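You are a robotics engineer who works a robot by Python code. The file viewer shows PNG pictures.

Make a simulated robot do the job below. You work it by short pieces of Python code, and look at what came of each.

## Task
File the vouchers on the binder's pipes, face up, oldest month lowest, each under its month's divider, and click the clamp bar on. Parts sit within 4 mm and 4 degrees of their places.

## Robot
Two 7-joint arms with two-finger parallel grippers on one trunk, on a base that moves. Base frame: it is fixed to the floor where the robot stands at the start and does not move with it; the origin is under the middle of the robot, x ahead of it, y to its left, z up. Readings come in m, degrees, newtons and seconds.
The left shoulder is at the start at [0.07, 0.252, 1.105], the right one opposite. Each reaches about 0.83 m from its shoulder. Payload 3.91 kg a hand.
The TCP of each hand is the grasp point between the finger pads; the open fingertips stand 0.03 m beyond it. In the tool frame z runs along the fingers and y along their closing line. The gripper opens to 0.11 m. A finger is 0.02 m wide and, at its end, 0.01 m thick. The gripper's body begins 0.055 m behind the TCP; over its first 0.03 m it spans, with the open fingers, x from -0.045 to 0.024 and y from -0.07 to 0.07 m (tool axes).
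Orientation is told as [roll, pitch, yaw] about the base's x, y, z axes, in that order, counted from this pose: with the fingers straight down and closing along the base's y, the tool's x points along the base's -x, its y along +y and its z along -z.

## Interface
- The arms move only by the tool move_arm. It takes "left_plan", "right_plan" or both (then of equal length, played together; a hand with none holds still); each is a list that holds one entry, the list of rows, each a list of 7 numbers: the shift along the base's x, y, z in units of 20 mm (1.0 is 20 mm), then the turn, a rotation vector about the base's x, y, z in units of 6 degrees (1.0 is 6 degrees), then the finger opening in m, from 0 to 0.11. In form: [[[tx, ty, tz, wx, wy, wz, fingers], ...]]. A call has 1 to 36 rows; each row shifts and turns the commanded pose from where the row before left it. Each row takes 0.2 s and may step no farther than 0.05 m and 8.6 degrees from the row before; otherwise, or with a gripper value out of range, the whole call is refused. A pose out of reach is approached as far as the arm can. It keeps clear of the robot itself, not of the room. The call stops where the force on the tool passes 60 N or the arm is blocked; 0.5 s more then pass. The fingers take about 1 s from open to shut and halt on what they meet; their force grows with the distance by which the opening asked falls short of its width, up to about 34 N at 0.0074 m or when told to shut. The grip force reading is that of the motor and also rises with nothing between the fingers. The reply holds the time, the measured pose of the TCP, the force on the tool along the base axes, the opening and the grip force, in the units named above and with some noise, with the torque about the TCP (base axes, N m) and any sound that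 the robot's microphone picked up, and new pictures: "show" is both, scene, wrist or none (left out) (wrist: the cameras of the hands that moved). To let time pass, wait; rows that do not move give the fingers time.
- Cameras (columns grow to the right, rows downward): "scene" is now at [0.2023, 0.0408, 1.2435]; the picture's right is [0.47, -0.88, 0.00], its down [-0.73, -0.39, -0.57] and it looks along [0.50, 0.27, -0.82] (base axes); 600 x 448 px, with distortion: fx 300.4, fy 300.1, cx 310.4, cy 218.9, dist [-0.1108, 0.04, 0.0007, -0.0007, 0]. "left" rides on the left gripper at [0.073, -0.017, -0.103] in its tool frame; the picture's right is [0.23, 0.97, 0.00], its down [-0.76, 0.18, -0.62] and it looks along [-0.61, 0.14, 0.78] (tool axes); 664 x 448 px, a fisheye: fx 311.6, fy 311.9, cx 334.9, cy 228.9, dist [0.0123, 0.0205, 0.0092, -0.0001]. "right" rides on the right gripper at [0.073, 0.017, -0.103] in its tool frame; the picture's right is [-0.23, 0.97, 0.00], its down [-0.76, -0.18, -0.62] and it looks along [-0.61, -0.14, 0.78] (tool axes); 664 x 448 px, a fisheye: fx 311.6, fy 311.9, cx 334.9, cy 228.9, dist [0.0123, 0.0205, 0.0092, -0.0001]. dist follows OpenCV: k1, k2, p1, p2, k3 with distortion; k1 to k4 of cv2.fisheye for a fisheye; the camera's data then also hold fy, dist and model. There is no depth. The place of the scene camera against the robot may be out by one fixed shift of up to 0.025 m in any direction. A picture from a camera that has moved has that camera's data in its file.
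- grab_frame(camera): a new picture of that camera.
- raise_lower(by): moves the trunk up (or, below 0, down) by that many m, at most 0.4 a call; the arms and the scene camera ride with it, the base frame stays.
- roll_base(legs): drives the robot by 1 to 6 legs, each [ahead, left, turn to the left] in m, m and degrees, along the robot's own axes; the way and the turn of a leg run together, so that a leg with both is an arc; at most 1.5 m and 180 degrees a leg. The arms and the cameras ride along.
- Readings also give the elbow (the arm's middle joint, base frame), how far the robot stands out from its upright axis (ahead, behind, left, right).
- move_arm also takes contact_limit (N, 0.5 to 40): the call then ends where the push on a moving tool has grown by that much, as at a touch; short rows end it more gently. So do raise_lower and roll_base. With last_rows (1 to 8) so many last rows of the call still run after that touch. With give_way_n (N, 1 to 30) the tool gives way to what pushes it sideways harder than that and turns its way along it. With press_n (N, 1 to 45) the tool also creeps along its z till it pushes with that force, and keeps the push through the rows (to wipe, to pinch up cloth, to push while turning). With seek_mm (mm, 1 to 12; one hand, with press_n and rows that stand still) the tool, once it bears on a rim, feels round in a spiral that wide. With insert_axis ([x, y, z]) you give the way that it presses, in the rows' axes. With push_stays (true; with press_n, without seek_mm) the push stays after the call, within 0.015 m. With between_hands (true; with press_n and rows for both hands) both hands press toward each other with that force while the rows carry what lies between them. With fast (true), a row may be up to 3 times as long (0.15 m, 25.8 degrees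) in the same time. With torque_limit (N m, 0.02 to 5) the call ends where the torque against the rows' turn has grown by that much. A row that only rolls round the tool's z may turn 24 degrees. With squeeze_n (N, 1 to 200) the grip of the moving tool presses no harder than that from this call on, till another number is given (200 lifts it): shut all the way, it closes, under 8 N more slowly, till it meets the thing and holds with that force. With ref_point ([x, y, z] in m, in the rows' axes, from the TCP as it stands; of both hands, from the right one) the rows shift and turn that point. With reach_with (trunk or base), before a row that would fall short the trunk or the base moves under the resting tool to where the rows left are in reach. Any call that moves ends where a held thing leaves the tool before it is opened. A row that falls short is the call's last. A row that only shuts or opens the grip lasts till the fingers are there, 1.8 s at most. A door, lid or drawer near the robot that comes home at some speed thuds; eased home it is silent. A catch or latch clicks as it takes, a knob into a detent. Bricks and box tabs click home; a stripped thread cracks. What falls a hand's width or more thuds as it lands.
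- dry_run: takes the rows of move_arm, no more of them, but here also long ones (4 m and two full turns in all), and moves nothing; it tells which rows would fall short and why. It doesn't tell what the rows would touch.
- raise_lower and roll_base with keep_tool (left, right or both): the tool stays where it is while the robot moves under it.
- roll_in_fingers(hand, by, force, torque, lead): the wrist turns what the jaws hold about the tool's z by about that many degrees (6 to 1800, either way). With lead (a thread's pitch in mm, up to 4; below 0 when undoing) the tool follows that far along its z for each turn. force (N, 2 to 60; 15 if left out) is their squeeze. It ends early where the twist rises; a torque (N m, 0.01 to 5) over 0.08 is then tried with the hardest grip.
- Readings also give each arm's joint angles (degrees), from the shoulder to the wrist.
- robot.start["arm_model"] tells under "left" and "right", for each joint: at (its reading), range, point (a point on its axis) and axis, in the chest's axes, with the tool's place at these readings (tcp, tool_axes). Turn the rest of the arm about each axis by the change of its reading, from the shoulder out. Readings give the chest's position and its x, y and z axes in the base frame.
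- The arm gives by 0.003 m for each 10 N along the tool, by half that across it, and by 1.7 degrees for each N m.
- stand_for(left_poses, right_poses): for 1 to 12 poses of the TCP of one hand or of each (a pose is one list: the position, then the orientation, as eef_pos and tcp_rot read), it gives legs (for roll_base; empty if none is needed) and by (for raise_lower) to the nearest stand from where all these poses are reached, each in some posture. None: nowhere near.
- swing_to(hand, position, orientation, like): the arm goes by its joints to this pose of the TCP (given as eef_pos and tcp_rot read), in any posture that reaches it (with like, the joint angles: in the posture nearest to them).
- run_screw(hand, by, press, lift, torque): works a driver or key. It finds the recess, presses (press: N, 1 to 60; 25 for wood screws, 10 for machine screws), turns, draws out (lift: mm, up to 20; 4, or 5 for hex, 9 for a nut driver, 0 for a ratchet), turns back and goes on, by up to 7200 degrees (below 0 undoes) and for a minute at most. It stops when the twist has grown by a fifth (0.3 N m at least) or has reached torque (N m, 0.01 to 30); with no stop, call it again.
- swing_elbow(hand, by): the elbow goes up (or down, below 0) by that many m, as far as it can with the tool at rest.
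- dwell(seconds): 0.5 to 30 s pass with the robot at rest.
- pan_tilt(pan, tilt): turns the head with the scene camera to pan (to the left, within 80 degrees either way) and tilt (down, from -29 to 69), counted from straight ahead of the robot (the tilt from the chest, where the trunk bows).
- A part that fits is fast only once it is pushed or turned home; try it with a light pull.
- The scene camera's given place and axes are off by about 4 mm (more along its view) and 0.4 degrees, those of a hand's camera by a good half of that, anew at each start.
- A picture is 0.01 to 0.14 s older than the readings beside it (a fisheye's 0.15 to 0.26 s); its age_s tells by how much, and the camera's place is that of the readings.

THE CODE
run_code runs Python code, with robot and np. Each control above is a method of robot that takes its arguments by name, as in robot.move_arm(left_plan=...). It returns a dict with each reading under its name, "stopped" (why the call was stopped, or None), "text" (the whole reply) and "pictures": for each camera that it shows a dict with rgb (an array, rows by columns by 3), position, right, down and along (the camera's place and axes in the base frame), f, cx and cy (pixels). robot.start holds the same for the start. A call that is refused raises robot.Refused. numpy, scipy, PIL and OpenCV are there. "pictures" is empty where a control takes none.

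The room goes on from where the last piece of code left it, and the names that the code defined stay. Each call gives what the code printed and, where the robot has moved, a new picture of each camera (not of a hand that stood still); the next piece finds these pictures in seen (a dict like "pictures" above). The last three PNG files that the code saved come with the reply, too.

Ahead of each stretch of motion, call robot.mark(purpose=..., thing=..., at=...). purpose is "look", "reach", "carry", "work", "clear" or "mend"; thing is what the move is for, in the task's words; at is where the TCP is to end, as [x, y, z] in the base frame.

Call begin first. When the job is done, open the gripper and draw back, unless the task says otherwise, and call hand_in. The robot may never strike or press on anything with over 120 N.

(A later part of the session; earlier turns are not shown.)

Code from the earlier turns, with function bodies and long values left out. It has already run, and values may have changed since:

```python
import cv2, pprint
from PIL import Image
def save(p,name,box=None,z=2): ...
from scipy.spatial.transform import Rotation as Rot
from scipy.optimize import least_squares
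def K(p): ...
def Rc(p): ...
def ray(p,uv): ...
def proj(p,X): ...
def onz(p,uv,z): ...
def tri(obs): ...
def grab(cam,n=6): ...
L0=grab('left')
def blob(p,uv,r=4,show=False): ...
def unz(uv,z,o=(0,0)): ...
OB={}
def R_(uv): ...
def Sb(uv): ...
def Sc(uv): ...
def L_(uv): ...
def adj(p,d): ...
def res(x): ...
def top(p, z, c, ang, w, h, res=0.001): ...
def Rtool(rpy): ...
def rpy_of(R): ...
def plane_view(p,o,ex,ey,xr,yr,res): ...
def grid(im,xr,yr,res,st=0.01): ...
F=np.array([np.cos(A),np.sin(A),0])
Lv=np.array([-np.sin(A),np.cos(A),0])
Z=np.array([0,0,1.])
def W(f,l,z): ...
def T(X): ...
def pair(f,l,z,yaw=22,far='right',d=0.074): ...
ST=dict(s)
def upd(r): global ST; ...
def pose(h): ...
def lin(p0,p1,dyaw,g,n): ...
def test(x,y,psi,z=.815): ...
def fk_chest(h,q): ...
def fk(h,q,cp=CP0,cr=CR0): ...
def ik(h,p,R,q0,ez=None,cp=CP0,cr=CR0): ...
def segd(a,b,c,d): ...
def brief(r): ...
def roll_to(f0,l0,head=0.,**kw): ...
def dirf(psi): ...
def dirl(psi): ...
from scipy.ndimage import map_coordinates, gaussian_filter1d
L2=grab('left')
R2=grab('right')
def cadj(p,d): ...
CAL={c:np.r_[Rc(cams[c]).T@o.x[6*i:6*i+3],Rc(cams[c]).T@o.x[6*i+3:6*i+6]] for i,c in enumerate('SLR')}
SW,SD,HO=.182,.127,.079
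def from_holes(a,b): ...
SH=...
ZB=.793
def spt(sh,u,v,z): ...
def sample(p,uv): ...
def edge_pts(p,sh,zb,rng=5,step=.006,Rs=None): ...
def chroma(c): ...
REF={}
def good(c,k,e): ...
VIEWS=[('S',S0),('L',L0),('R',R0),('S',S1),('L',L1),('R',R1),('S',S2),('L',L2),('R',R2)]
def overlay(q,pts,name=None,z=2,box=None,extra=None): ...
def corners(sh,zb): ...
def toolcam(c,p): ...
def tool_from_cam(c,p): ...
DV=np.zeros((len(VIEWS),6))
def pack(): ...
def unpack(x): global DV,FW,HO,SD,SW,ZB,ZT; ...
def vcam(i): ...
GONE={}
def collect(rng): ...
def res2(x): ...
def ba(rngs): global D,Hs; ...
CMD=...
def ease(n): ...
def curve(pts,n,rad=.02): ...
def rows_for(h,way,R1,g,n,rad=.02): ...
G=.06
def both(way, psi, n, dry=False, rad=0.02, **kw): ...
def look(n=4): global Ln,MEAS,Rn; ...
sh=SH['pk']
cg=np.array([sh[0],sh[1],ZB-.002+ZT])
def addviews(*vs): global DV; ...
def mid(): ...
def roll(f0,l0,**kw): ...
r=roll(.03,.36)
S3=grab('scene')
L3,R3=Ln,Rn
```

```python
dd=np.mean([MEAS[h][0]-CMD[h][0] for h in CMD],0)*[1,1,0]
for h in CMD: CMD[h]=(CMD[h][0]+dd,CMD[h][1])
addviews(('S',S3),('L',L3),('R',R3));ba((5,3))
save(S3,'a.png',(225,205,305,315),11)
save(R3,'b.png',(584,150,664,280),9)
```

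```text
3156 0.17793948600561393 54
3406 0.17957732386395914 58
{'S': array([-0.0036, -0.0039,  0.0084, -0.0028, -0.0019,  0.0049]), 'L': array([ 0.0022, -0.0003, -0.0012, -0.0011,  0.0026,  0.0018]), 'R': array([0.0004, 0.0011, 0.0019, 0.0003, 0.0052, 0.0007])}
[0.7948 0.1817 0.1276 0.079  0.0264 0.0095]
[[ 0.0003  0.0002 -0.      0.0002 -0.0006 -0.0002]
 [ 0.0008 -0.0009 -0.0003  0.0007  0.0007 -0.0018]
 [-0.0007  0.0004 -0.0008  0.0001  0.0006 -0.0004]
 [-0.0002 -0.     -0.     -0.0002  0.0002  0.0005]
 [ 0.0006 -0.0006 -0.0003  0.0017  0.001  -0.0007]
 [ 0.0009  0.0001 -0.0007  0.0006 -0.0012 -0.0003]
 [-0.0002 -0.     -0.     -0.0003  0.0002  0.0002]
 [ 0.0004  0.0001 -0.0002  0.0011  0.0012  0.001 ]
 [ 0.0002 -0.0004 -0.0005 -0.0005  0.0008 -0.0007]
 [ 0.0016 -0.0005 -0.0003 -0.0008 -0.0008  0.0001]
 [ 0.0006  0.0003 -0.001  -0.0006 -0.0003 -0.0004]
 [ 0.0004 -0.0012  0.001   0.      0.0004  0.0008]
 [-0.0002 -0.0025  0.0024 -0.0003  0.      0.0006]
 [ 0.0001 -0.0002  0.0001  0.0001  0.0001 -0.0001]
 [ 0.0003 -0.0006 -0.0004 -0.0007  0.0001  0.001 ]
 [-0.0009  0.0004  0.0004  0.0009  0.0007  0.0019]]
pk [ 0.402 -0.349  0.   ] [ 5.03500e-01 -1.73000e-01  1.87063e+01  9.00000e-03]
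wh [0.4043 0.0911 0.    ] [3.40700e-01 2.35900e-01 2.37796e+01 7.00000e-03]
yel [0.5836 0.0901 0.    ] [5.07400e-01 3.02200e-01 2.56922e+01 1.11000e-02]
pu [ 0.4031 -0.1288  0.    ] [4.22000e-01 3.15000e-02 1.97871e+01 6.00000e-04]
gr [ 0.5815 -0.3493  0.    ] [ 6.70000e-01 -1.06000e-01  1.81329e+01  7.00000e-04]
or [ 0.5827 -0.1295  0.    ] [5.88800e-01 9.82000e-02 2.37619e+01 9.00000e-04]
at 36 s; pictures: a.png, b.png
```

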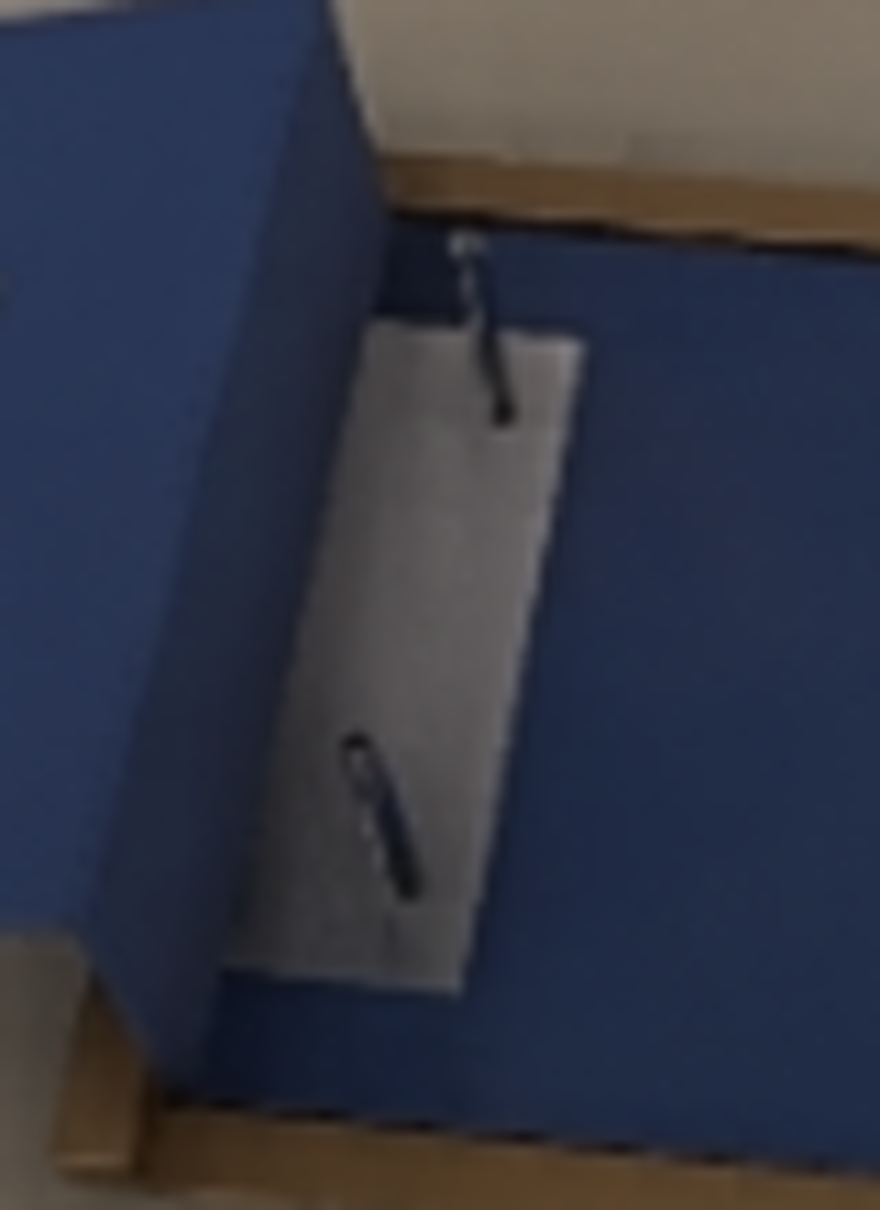

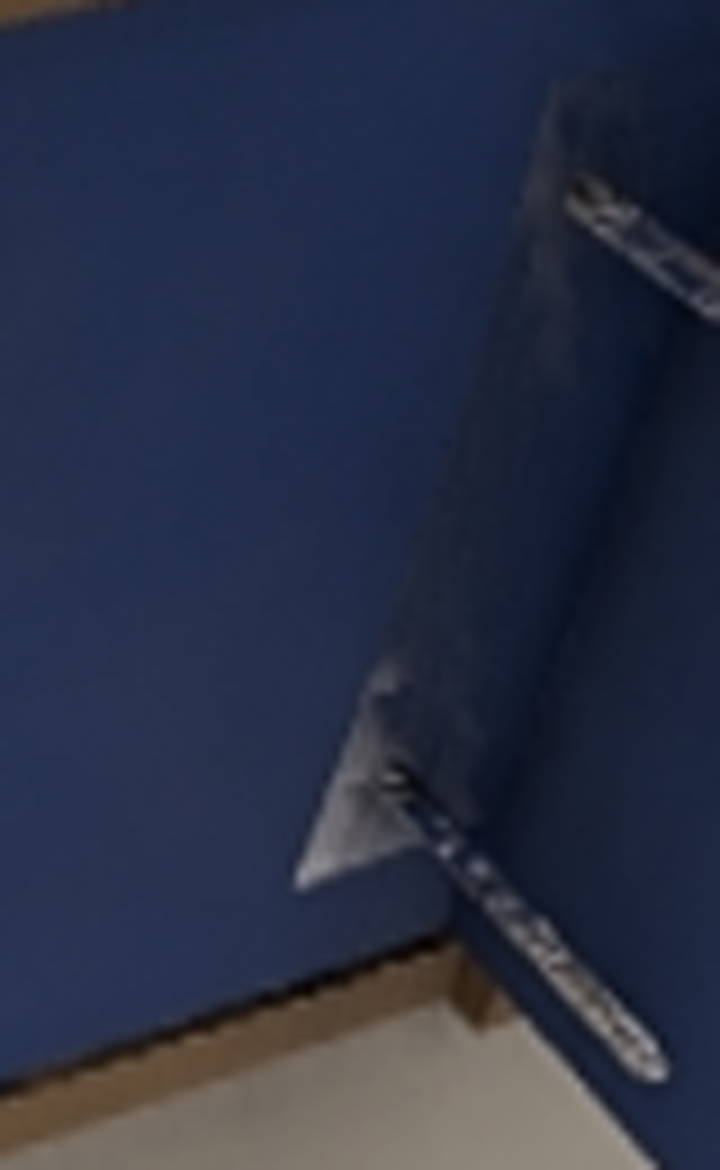

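```python
def a3(uv): return (vcam(13),unz(uv,11,(225,205)))
def b3(uv): return (vcam(15),unz(uv,9,(584,150)))
PO={'tip_f':[(vcam(0),OB['tip_f'][0]),(vcam(1),OB['tip_f'][1]),a3((467,243)),b3((650,1064))],
'base_f':[(vcam(0),OB['base_f'][0]),(vcam(1),OB['base_f'][1]),a3((502,413)),b3((393,776))],
'tip_n':[(vcam(1),unz((328,270),7,(390,0))),a3((356,750))],
'base_n':[(vcam(0),OB['base_n'][0]),(vcam(1),OB['base_n'][1]),a3((407,886)),b3((582,194))]}
PP={}
for k,v in PO.items(): PP[k],e=tri(v);print(k,T(PP[k]).round(4),e)
pf=(PP['tip_f']+PP['base_f'])/2;pn=(PP['tip_n']+PP['base_n'])/2
bx,by,bpsi=from_holes(pf,pn);ZTIP=(PP['tip_f'][2]+PP['tip_n'][2])/2+.0025
print(T([bx,by,ZTIP]),bpsi)
assert ZTIP<.839
cpre=np.array([bx,by,cg[2]+.048])-dirl(bpsi)*.025
r=both([(cpre,.074)],bpsi,8,between_hands=True,press_n=10,ref_point=mid());look(8)
save(Ln,'a.png',(70,130,230,270),7);save(Rn,'b.png',(440,120,600,260),7)
```

```text
tip_f [0.4962 0.4306 0.835 ] [0.65, 0.96, 0.61, 0.15]
base_f [0.4961 0.4305 0.7852] [1.26, 0.04, 0.32, 1.11]
tip_n [0.4161 0.4318 0.8325] [0.24, 0.24]
base_n [0.4157 0.4309 0.7854] [0.5, 0.31, 0.4, 0.41]
[0.4552797  0.35200137 0.83627022] 21.456794039287463
t 37.8 stopped: None base [-0.1158, 0.3561, -0.6] chest [-0.0568, 0.3532, 1.1155]
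  left T [0.5297 0.3294 0.8672] [0.5, 0.4, -157.9] F [ 6.5 -2.8 -1.1] M [-0.06 -0.15  0.3 ] g 0.0607 [118.2, 38.2, -96.8, 109.7, 86.0, -82.9, -85.7]
  right T [0.3796 0.3237 0.8665] [0.1, 0.5, 22.1] F [-7.2  3.5 -0.3] M [0.03 0.12 0.29] g 0.06 [117.2, -2.2, -96.4, 104.2, 86.8, -84.4, 84.1]
  {"left joints allow a turn about the tool's z of": [80.0, -260.0], "right joints allow a turn about the tool's z of": [90.0, -250.0]}
  left by cam [0.5295 0.3292 0.8678] [   0.35    0.37 -158.04] minus cmd mm [0.4 2.9 1. ]
  right by cam [0.3801 0.3232 0.8663] [ 0.11  0.55 22.15] minus cmd mm [-1.  -4.5 -0.6]
at 38 s; pictures: scene, right, left, a.png, b.png
```

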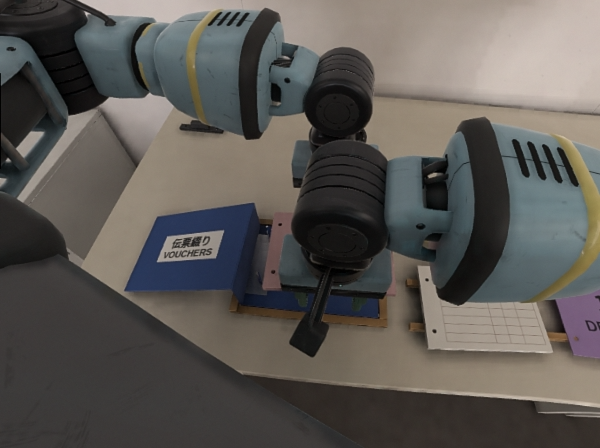

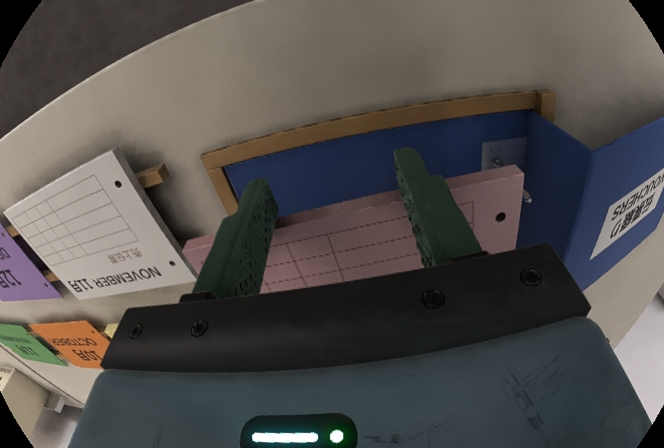

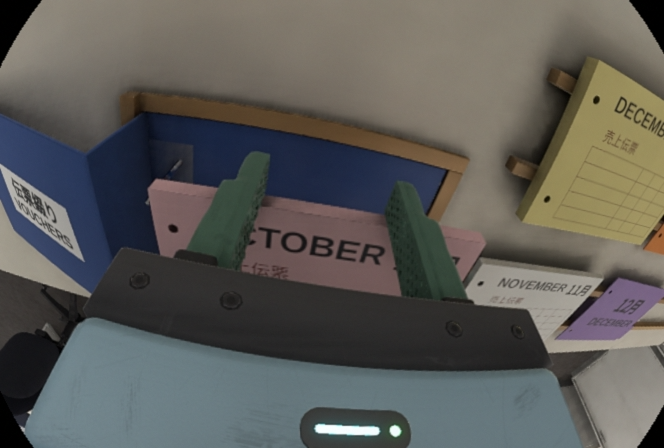

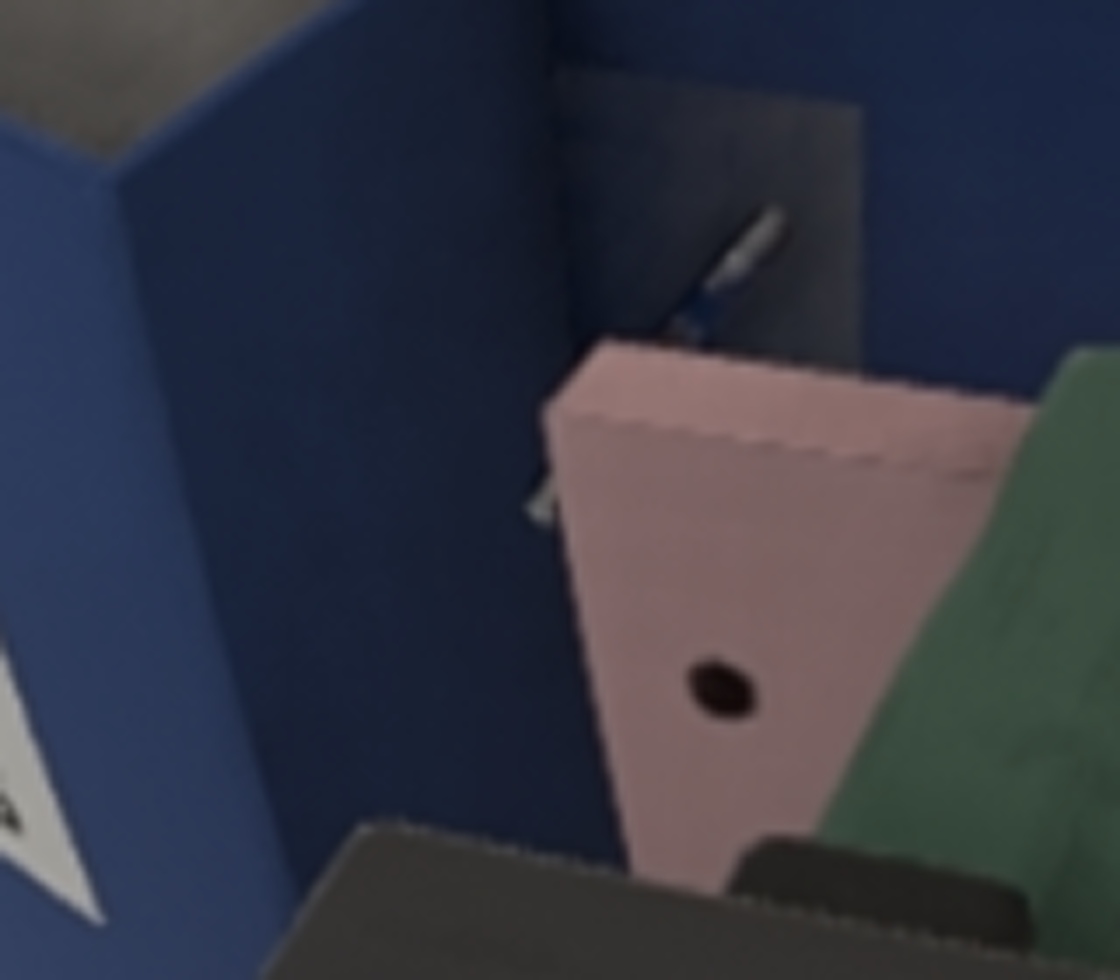

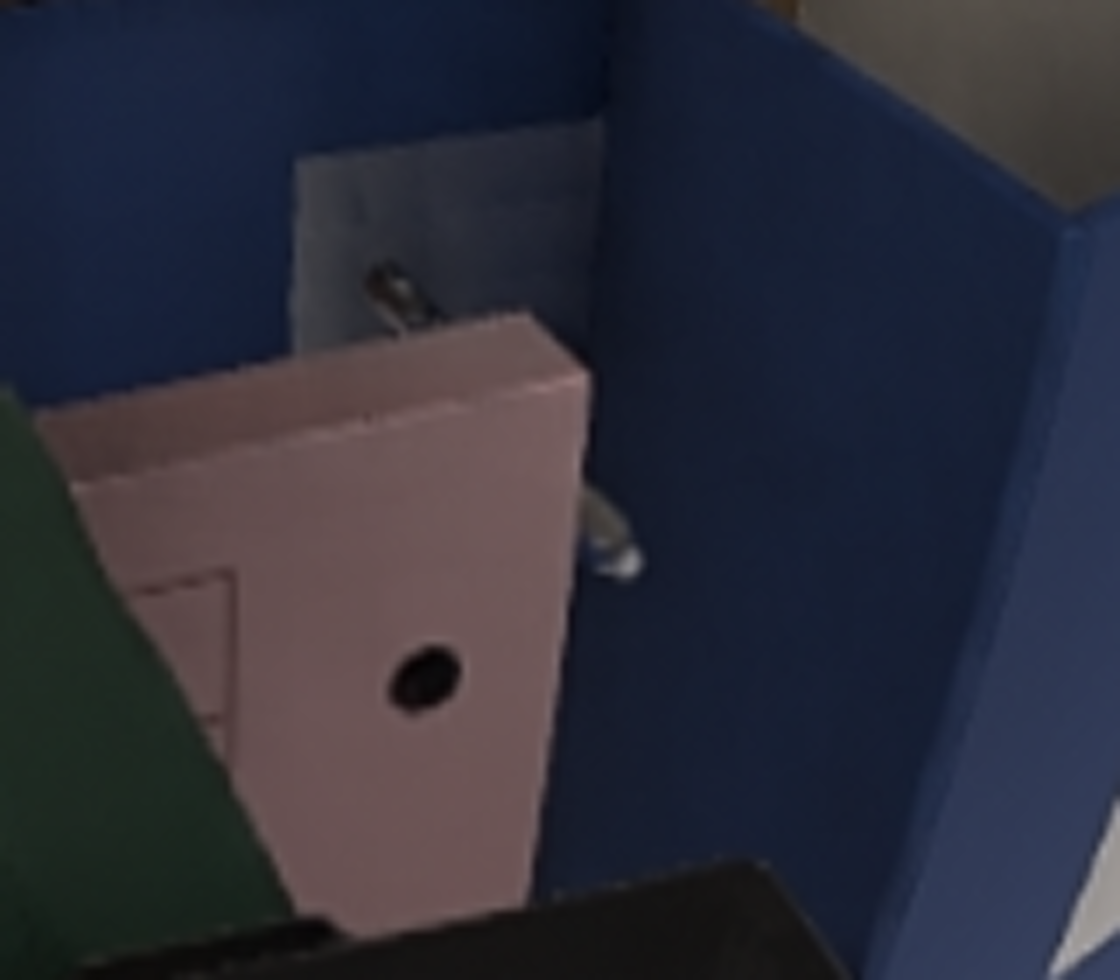

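```python
dpsi=np.radians(bpsi-(sh[2]-.5))
CMD['left']=(CMD['left'][0]+dirl(bpsi)*.074*dpsi,CMD['left'][1]);CMD['right']=(CMD['right'][0]-dirl(bpsi)*.074*dpsi,CMD['right'][1])
def both(way,psi,n,dry=False,rad=.02,hold=None,**kw):
    plan={};new={};ref=(CMD['left'][0]+CMD['right'][0])/2
    for h,sg in(('left',1),('right',-1)):
        w=[np.array(c)+sg*dirf(psi)*d for c,d in way];R=Rtool([0,0,psi-180*(sg>0)]);new[h]=(w[-1],R)
        if hold:
            o0=ref-CMD[h][0];w[-1]=w[-1]+R@CMD[h][1].T@o0-o0
        plan[h+'_plan']=[rows_for(h,w,R,G,n,rad)]
    if dry: return robot.dry_run(**plan)['text']
    if hold: kw.update(between_hands=True,press_n=hold,ref_point=mid())
    r=robot.move_arm(**plan,**kw);CMD.update(new);brief(r);return r
L4,R4=Ln,Rn;S4=grab('scene')
addviews(('S',S4),('L',L4),('R',R4));ba((4,))
def a4(uv): return (vcam(17),unz(uv,7,(70,130)))
def b4(uv): return (vcam(18),unz(uv,7,(440,120)))
PO['tip_f'].append(a4((547,503)));PO['base_f'].append(a4((772,222)));PO['tip_n'].append(b4((620,558)));PO['base_n'].append(b4((385,280)))
PO['pl_f']=[a4((861,107)),a3((586,340)),b3((295,890)),(vcam(1),unz((218,727),7,(390,0))),(vcam(0),unz((708,322),7,(0,160)))]
PO['pl_n']=[b4((297,160)),a3((461,994)),(vcam(1),unz((190,176),7,(390,0)))]
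for k,v in PO.items(): PP[k],e=tri(v);print(k,T(PP[k]).round(4),e)
for nm,o_,z in(('L base',a4((772,222)),.7852),('L tip',a4((547,503)),.8335),('L plate',a4((861,107)),.7852),('R base',b4((385,280)),.7852),('R tip',b4((620,558)),.8335),('R plate',b4((297,160)),.7852)): print(nm,T(onz(*o_,z)[0]).round(4))
def hpt(x,u,v,z):
    R=Rot.from_euler('z',x[3],degrees=True).as_matrix()@Rot.from_rotvec([x[4],x[5],0],degrees=True).as_matrix()
    return x[:3]+np.c_[u,v,z]@R.T
def scan(p,a,t,n,rng):
    Hh,Ww=p['rgb'].shape[:2]
    if not(rng+4<a[0]<Ww-rng-4 and rng+4<a[1]<Hh-rng-4): return
    ss=np.arange(-rng-3,rng+3.01,.25);pr=sample(p,a+ss[:,None,None]*n+np.arange(-2,2.1,1)[None,:,None]*t).mean(1)
    g=np.linalg.norm(gaussian_filter1d(pr,2.5,axis=0,order=1),axis=1)*4;j=12+np.argmax(g[12:-12])
    if g[j]<6 or j in(12,len(ss)-13): return
    dj=(g[j-1]-g[j+1])/(2*(g[j-1]-2*g[j]+g[j+1]));return a+n*(ss[j]+dj*.25),pr[j-10],pr[j+10]
def gmask(c,g):
    q=cadj(toolcam(c,L0),CAL[c]);m=np.zeros((448,664),np.uint8)
    for sg in(1,-1):
        P=[[x,sg*(g/2+y),z] for x in(-.0115,.0115) for y,z in((-.002,.029),(.012,.029),(.018,-.02),(.02,-.06),(-.002,-.06))]
        cv2.fillConvexPoly(m,cv2.convexHull(proj(q,P).astype(np.int32)),1)
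    poly={'L':[(0,448),(80,300),(117,244),(300,276),(530,300),(664,448)],'R':[(0,448),(122,303),(330,281),(550,238),(600,300),(664,448)]}[c]
    cv2.fillPoly(m,[np.array(poly,np.int32)],1);return m
def held_fit(k,cs,x0,show=True):
    t=SH[k][3];x=np.array(x0,float)
    for rng in(9,4,2.5):
        E=[];Hl=[]
        for c,q in cs.items():
            m=gmask(c,G) if c!='S' else np.zeros((448,664));cam=q['position']-x[:3];cu,cv_=cam@dirf(x[3]),cam@dirl(x[3])
            for ax,sg in((0,1),(0,-1),(1,1),(1,-1)):
                if ax==0: v=np.arange(-SW/2+.003,SW/2-.002,.003);u=np.full_like(v,sg*SD/2);fac=sg*cu>SD/2;du,dv=0,.001
                else: u=np.arange(-SD/2+.003,SD/2-.002,.003);v=np.full_like(u,sg*SW/2);fac=sg*cv_>SW/2;du,dv=.001,0
                z=np.full_like(u,0 if fac else t);a=proj(q,hpt(x,u,v,z));b=proj(q,hpt(x,u+du,v+dv,z));oo=proj(q,hpt(x,u+sg*dv,v+sg*du,z));ee=[]
                for i in range(len(u)):
                    if k in('or','pu','gr') and ax==1 and sg==-1 and abs(u[i]-{'or':.042,'gr':0,'pu':-.042}[k])<.026: continue
                    if not(0<=a[i,0]<599+64*(c!='S') and 0<=a[i,1]<447) or m[int(a[i,1]),int(a[i,0])]: continue
                    tt=b[i]-a[i];tt/=np.linalg.norm(tt);n=np.array([-tt[1],tt[0]]);n*=np.sign(n@(oo[i]-a[i]));e=scan(q,a[i],tt,n,rng)
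                    if e and np.linalg.norm(chroma(e[1])-REF[c,k])<.05 and (np.linalg.norm(chroma(e[2])-REF[c,k])>.045) and (c!='S' or np.ptp(chroma(e[2]))>.15): ee.append([u[i],v[i],z[i],*e[0],*n])
                if ee: E.append((c,np.array(ee)))
            for sg in({'L':(1,),'R':(-1,),'S':(1,-1)}[c]):
                u=proj(q,hpt(x,[sg*.04],[HO],[t]))[0]
                if rng<9:
                    b=hole_c(q,u,4 if c=='S' else 9)
                    if np.linalg.norm(b-u)<(1.5 if c=='S' else 4): Hl.append((c,sg,b))
        def f(y):
            r=[((proj(cs[c],hpt(y,*e[:,:3].T))-e[:,3:5])*e[:,5:]).sum(1)/.7 for c,e in E]
            r+=[(proj(cs[c],hpt(y,[sg*.04],[HO],[t]))[0]-b)/.25 for c,sg,b in Hl]
            return np.concatenate(r+[(y-x0)/[.003,.003,.003,2,2,2]])
        oo=least_squares(f,x,loss='soft_l1',x_scale=[.001]*3+[1]*3);x=oo.x
    print('sheet',T(x[:3]).round(4),x[3:].round(2),'n',len(oo.fun),'med',np.median(abs(oo.fun)).round(2))
    out={}
    for c,sg,b in Hl:
        P=hpt(x,[sg*.04],[HO],[t])[0];Q=onz(cs[c],b,P[2])[0];out[c,sg]=Q;print('  hole',c,sg,'model',T(P).round(4),'ray',T(Q).round(4))
    if show:
        ims=[overlay(cs[c],[u for cc,e in E if cc==c for u in e[:,3:5]],z=2.2,box=(0,70,664,330),extra=proj(cs[c],np.vstack([hpt(x,[.04,-.04,SD/2,-SD/2,SD/2,-SD/2],[HO,HO,SW/2,SW/2,-SW/2,-SW/2],[t]*6),list(PP.values())]))) for c in 'LR']
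        Image.fromarray(np.vstack(ims)).save('c.png')
    return x,out
def hole_c(q,uv,r):
    im=q['rgb'].astype(float);c=np.array(uv,float)
    for it in range(3):
        u,v=int(round(c[0])),int(round(c[1]));w=im[v-r:v+r+1,u-r:u+r+1];yy,xx=np.mgrid[-r:r+1,-r:r+1];rr=np.hypot(xx,yy)
        bg=np.median(w[(rr>r-1.5)&(rr<r+.5)],0);d=np.linalg.norm(w-bg,axis=2)*(rr<r-.5);pk=np.percentile(d[rr<r/3+.5],70)
        d=np.clip((d/pk-.3)/.4,0,1);c=np.array([u+(d*xx).sum()/d.sum(),v+(d*yy).sum()/d.sum()])
    return c
def guess(dz):
    m=(MEAS['left'][0]+MEAS['right'][0])/2;return np.r_[m-Z*dz,rpy_of(MEAS['right'][1])[2],0,0]
x,hl=held_fit('pk',{'S':vcam(16),'L':vcam(17),'R':vcam(18)},guess(.025))
```

```text
3587 0.17955543758333004 65
{'S': array([-0.0035, -0.0038,  0.0085, -0.0026, -0.0023,  0.0047]), 'L': array([ 0.0022, -0.0005, -0.0012, -0.0016,  0.003 ,  0.0021]), 'R': array([ 0.0005,  0.001 ,  0.0017, -0.0001,  0.0045,  0.0007])}
[0.7947 0.1817 0.1276 0.0789 0.0265 0.0095]
[[ 0.0002  0.0001 -0.0002 -0.0001 -0.0003 -0.    ]
 [ 0.0007 -0.0009 -0.0003  0.0009  0.0005 -0.0021]
 [-0.0007  0.0005 -0.0008  0.0004  0.001  -0.0004]
 [-0.0002  0.     -0.0001 -0.0003  0.0004  0.0007]
 [ 0.0005 -0.0005 -0.0003  0.0022  0.0008 -0.0009]
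 [ 0.0009  0.0002 -0.0007  0.0009 -0.0008 -0.0003]
 [-0.0002  0.0001 -0.0001 -0.0003  0.0003  0.0004]
 [ 0.0006  0.0001 -0.0001  0.0011  0.0008  0.0007]
 [ 0.0001 -0.0004 -0.0004 -0.0003  0.0012 -0.0007]
 [ 0.0017 -0.0005 -0.0002 -0.0009 -0.001  -0.0002]
 [ 0.0005  0.0004 -0.0009 -0.0006 -0.0001 -0.0004]
 [ 0.0005 -0.0012  0.0011 -0.      0.0002  0.0006]
 [-0.0002 -0.0023  0.0023 -0.     -0.0002  0.0002]
 [ 0.0002 -0.0001  0.0001 -0.      0.0002  0.0001]
 [ 0.0004 -0.0005 -0.0002 -0.0004 -0.0001  0.0007]
 [-0.001   0.0005  0.0006  0.0013  0.0011  0.0017]
 [-0.     -0.0001  0.0004  0.0004 -0.0008 -0.0009]
 [-0.0002 -0.0005 -0.0007 -0.0005  0.0018  0.0017]
 [ 0.0001 -0.0007 -0.0013 -0.0012 -0.0017  0.0005]]
pk [ 0.402  -0.3491  0.    ] [ 5.03500e-01 -1.73000e-01  1.87055e+01  9.00000e-03]
wh [0.4042 0.091  0.    ] [3.40700e-01 2.35800e-01 2.37837e+01 7.00000e-03]
yel [0.5836 0.0901 0.    ] [5.0740e-01 3.0210e-01 2.5703e+01 1.1100e-02]
pu [ 0.403  -0.1289  0.    ] [4.22000e-01 3.15000e-02 1.97941e+01 7.00000e-04]
gr [ 0.5815 -0.3493  0.    ] [ 6.70000e-01 -1.06000e-01  1.81335e+01  7.00000e-04]
or [ 0.5827 -0.1296  0.    ] [5.88800e-01 9.81000e-02 2.37432e+01 9.00000e-04]
tip_f [0.4958 0.4302 0.8355] [0.55, 1.24, 0.37, 0.05, 0.51]
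base_f [0.4961 0.4303 0.7852] [1.13, 0.15, 0.46, 1.23, 0.61]
tip_n [0.4156 0.4312 0.8349] [0.32, 0.6, 0.3]
base_n [0.4157 0.4311 0.7852] [0.4, 0.48, 0.28, 0.59, 0.69]
pl_f [0.5106 0.4197 0.7858] [0.25, 0.48, 0.54, 0.36, 0.26]
pl_n [0.4013 0.4215 0.7834] [0.57, 0.65, 0.38]
L base [0.4962 0.4297 0.7852]
L tip [0.494  0.431  0.8335]
L plate [0.5105 0.4197 0.7852]
R base [0.415  0.4314 0.7852]
R tip [0.4171 0.4322 0.8335]
R plate [0.4003 0.4213 0.7852]
sheet [0.4543 0.3277 0.8417] [23.84 -0.88  0.44] n 124 med 0.31
  hole S 1 model [0.4918 0.408  0.8492] ray [0.4933 0.4078 0.8492]
  hole S -1 model [0.4118 0.4055 0.8498] ray [0.4126 0.4053 0.8498]
  hole L 1 model [0.4918 0.408  0.8492] ray [0.4912 0.4079 0.8492]
  hole R -1 model [0.4118 0.4055 0.8498] ray [0.4121 0.4055 0.8498]
at 38 s; pictures: c.png
```

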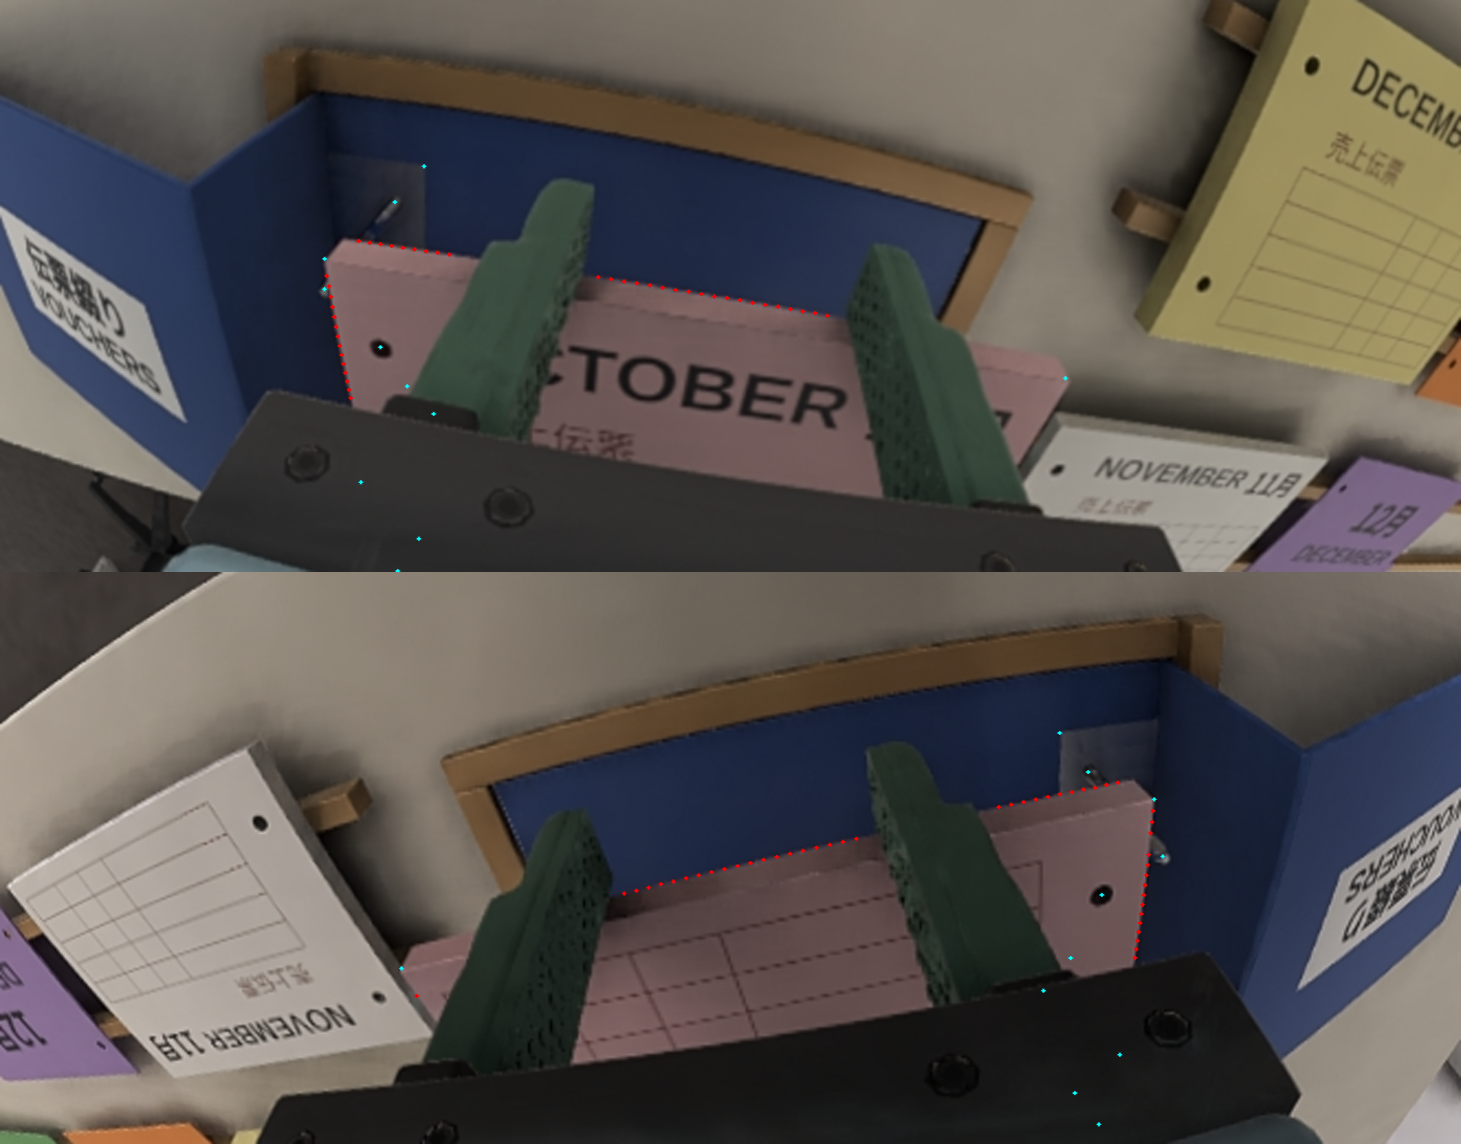

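```python
PF=W(.4957,.4302,0);PN=W(.4157,.4312,0);bx,by,bpsi=from_holes(PF,PN);ZTIP=.837;ZPL=.785
cc=np.array([bx,by,cpre[2]+.001])-Lv*.0007+F*.0005
r=both([(cc,.074)],bpsi,5,hold=10);look(8);Sn=grab('scene')
def cs_now(): return {'S':cadj(Sn,CAL['S']+DV[16]),'L':cadj(Ln,CAL['L']+DV[17]),'R':cadj(Rn,CAL['R']+DV[18])}
x,hl=held_fit('pk',cs_now(),guess(.025))
def zoomP():
    cs=cs_now();ex=[P+Z*z for P in(PF,PN) for z in(ZPL,ZTIP-.002)]+[PP['pl_f'],PP['pl_n']]
    overlay(cs['L'],[],'a.png',7,(100,130,260,270),proj(cs['L'],ex));overlay(cs['R'],[],'b.png',7,(410,120,570,260),proj(cs['R'],ex))
zoomP()
```

```text
t 39.3 stopped: None base [-0.1158, 0.356, -0.6] chest [-0.0569, 0.3533, 1.1155]
  left T [0.5274 0.3512 0.8679] [0.3, 0.8, -158.5] F [10.7  1.5 -0.8] M [-0.06 -0.21 -0.04] g 0.0607 [118.2, 42.0, -96.7, 112.8, 85.5, -83.2, -86.9]
  right T [0.3808 0.3508 0.8676] [0.1, 0.6, 21.3] F [-9.5 -1.6 -0.9] M [ 0.06  0.17 -0.06] g 0.06 [116.7, -6.8, -95.9, 100.5, 87.0, -85.1, 85.6]
  {"left joints allow a turn about the tool's z of": [80.0, -260.0], "right joints allow a turn about the tool's z of": [90.0, -250.0]}
  left by cam [0.529  0.351  0.8691] [   0.31    0.56 -158.63] minus cmd mm [-0.2  0.9  1.2]
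  right by cam [0.3796 0.3501 0.8669] [ 0.12  0.71 21.43] minus cmd mm [-1.6 -1.9 -1. ]
sheet [0.4544 0.3527 0.841 ] [21.49 -0.72 -0.55] n 139 med 0.54
  hole S 1 model [0.495  0.4314 0.8494] ray [0.4953 0.4313 0.8494]
  hole S -1 model [0.4151 0.4321 0.8486] ray [0.4141 0.4316 0.8486]
  hole L 1 model [0.495  0.4314 0.8494] ray [0.4945 0.4314 0.8494]
  hole R -1 model [0.4151 0.4321 0.8486] ray [0.4159 0.432  0.8486]
at 39 s; pictures: scene, right, left, c.png, a.png, b.png
```

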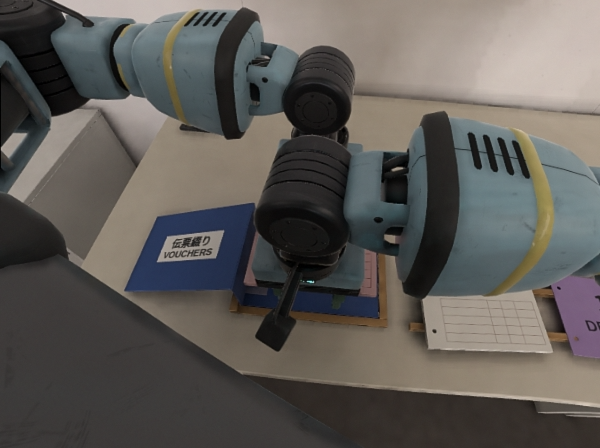

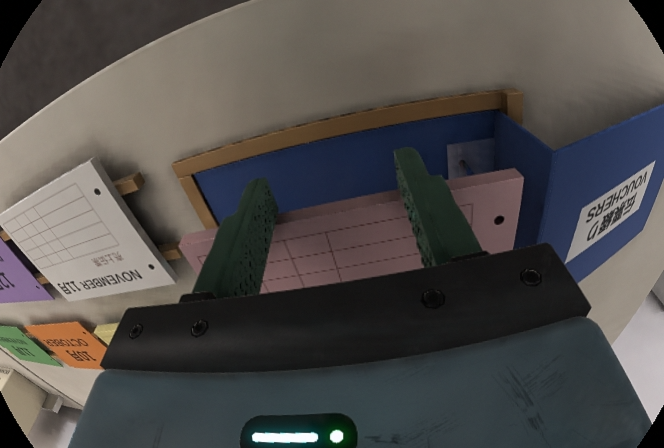

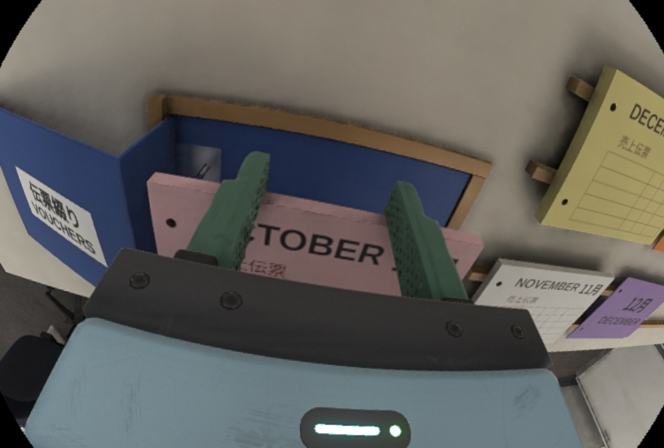

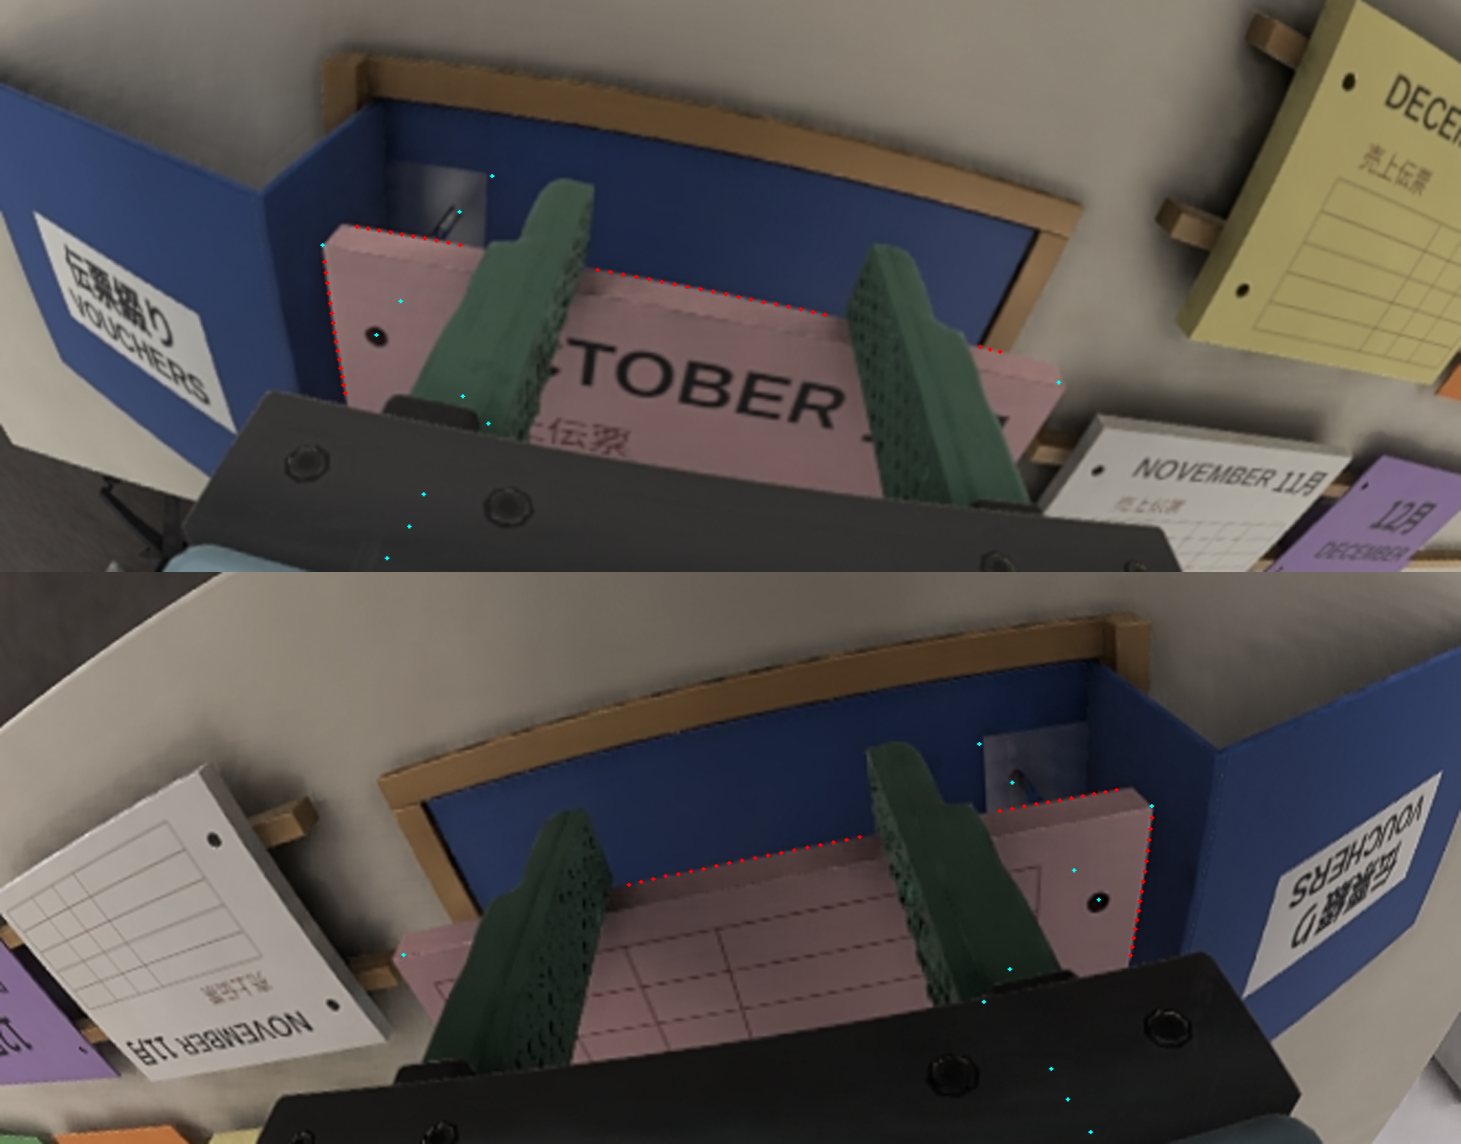

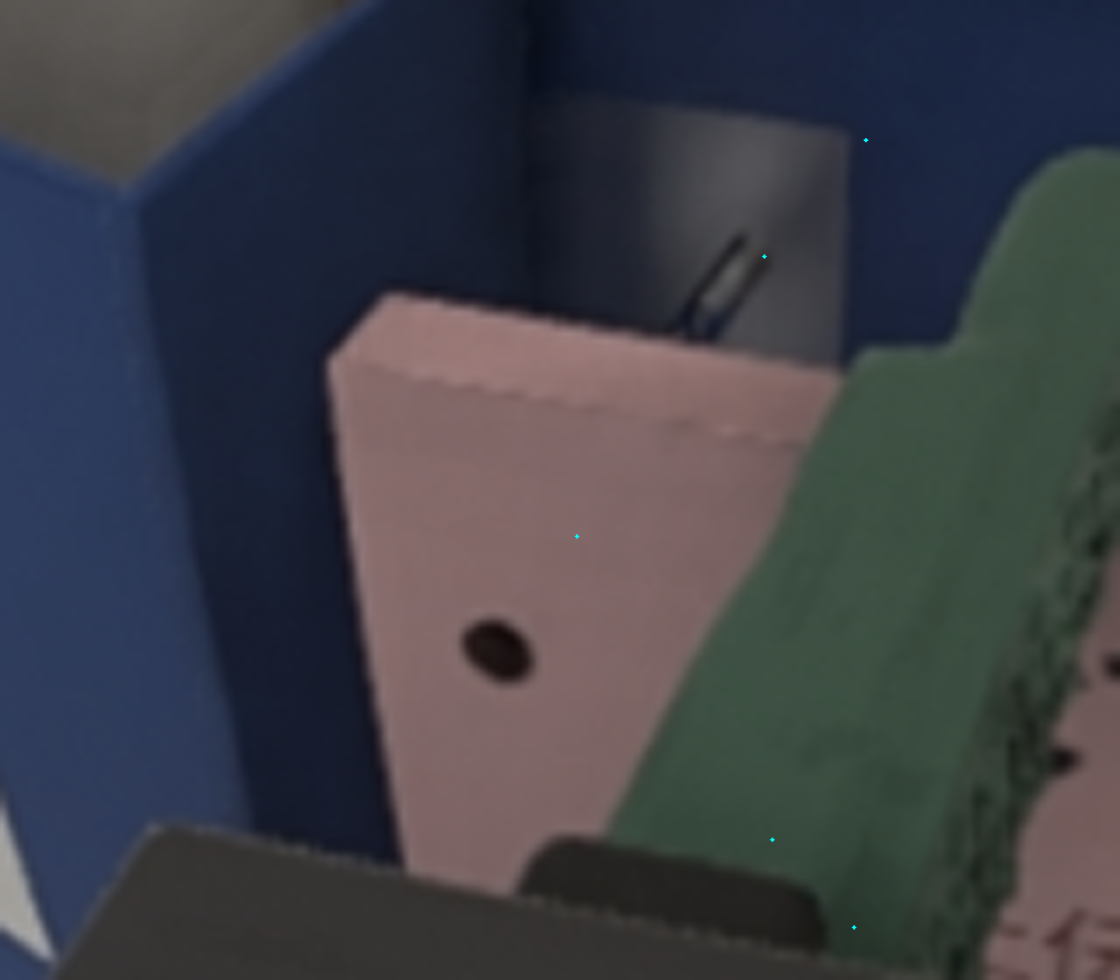

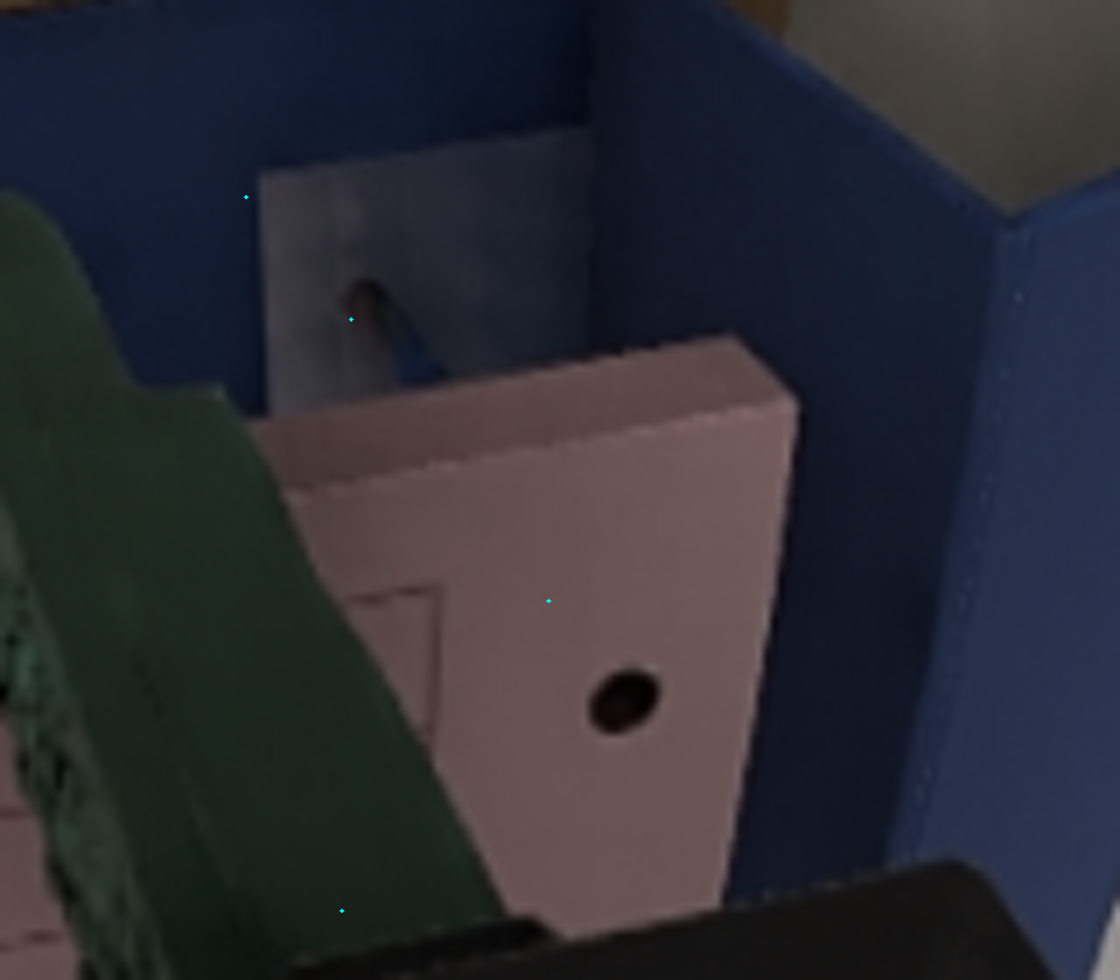

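```python
L5,R5,S5=Ln,Rn,Sn
def a5(uv): return unz(uv,7,(100,130))
def b5(uv): return unz(uv,7,(410,120))
sp_f=tri([a4((118,183)),(vcam(0),OB['spine_top_f'][0]),(vcam(1),OB['spine_top_f'][1])]);print(T(sp_f[0]),sp_f[1])
sp_n=tri([b4((1065,232)),a3((88,932)),(vcam(1),unz((500,63),7,(390,0)))]);print(T(sp_n[0]),sp_n[1])
def onray(o_,P): d=ray(*o_)[0];return o_[0]['position']+d*((P-o_[0]['position'])@d)
def register(c,p,pts=(),lines=(),sheets=(),d0=None):
    d=np.zeros(6) if d0 is None else d0
    for rng in(6,3):
        q=cadj(p,CAL[c]+d);E=[]
        for k in sheets:
            for e in edge_pts(q,SH[k],ZB,rng):
                if good(c,k,e):
                    u,v=(e['sg']*SD/2,e['w']) if e['ax']==0 else (e['w'],e['sg']*SW/2)
                    E.append([*spt(SH[k],[u],[v],[ZB+e['top']*SH[k][3]])[0],*e['uv'],*e['n']])
        for P,dv,ci,co in lines:
            a,b=proj(q,[P,P+dv*.001]);t=(b-a)/np.linalg.norm(b-a);n=np.array([-t[1],t[0]]);e=scan(q,a,t,n,rng)
            if e and np.linalg.norm(chroma(e[1])-chroma(ci))<.06 and np.linalg.norm(chroma(e[2])-chroma(co))<.06: E.append([*P,*e[0],*n])
        E=np.array(E).reshape(-1,7)
        def f(y):
            q=cadj(p,CAL[c]+y)
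            return np.concatenate([((proj(q,E[:,:3])-E[:,3:5])*E[:,5:]).sum(1)/.6]+[(proj(q,P)[0]-uv)/w for P,uv,w in pts]+[y/([.0015]*3+[.003]*3)])
        oo=least_squares(f,d,loss='soft_l1',x_scale=.001);d=oo.x
    print('reg',c,len(E),'med',np.median(abs(oo.fun)).round(2),'shift mm',(T(Rc(p)@d[:3])*1000).round(1),np.degrees(d[3:]).round(2),oo.fun[len(E):-6].round(1))
    return cadj(p,CAL[c]+d)
qL=register('L',L5,[(onray(a4((861,107)),PP['pl_f']),a5((850,130)),.15),(onray(a4((772,222)),PP['base_f']),a5((757,246)),.4),(onray(a4((118,183)),sp_f[0]),a5((135,208)),.4)],sheets=['yel','wh','pu'])
qR=register('R',R5,[(onray(b4((297,160)),PP['pl_n']),b5((258,178)),.15),(onray(b4((385,280)),PP['base_n']),b5((365,298)),.4),(onray(b4((1065,232)),sp_n[0]),b5((1005,235)),.4)],sheets=['wh','pu','or'])
qS=register('S',S5,sheets=['wh','pu'])
x,hl=held_fit('pk',{'L':qL,'R':qR},guess(.025),show=False)
print('bases',T(onz(qL,a5((757,246)),ZPL)),T(onz(qR,b5((365,298)),ZPL)))
print('plate',T(onz(qL,a5((850,130)),ZPL)),T(onz(qR,b5((258,178)),ZPL)))
save(L5,'a.png',(0,70,520,300),3);save(R5,'b.png',(144,70,664,300),3);save(S3,'c.png',(110,190,400,340),5)
```

```text
[0.5301432  0.45572465 0.85149355] [0.89, 0.36, 0.76]
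[0.38081598 0.45606618 0.85164031] [0.51, 0.86, 0.7]
reg L 112 med 0.3 shift mm [ 0.8 -2.3  0.4] [-0.04 -0.07 -0.07] [ 0.2  0.8 -1.9 -0.2  0.8 -0.6]
reg R 140 med 0.73 shift mm [ 4.3  5.4 -4.5] [-0.01 -0.88 -0.33] [-10.7  -0.6  -3.9   1.1  -0.1   1.2]
reg S 49 med 0.21 shift mm [-0.3  1.4  1. ] [ 0.04 -0.01 -0.06] []
sheet [0.4543 0.351  0.8424] [21.6  -1.14  0.61] n 99 med 0.15
  hole L 1 model [0.4949 0.4298 0.8494] ray [0.4939 0.4295 0.8494]
  hole R -1 model [0.4149 0.4304 0.8503] ray [0.4141 0.4308 0.8503]
bases [[0.49615631 0.42921321 0.785     ]] [[0.41498859 0.43262803 0.785     ]]
plate [[0.51046448 0.41972813 0.785     ]] [[0.40068535 0.42268434 0.785     ]]
at 39 s; pictures: a.png, b.png, c.png
```

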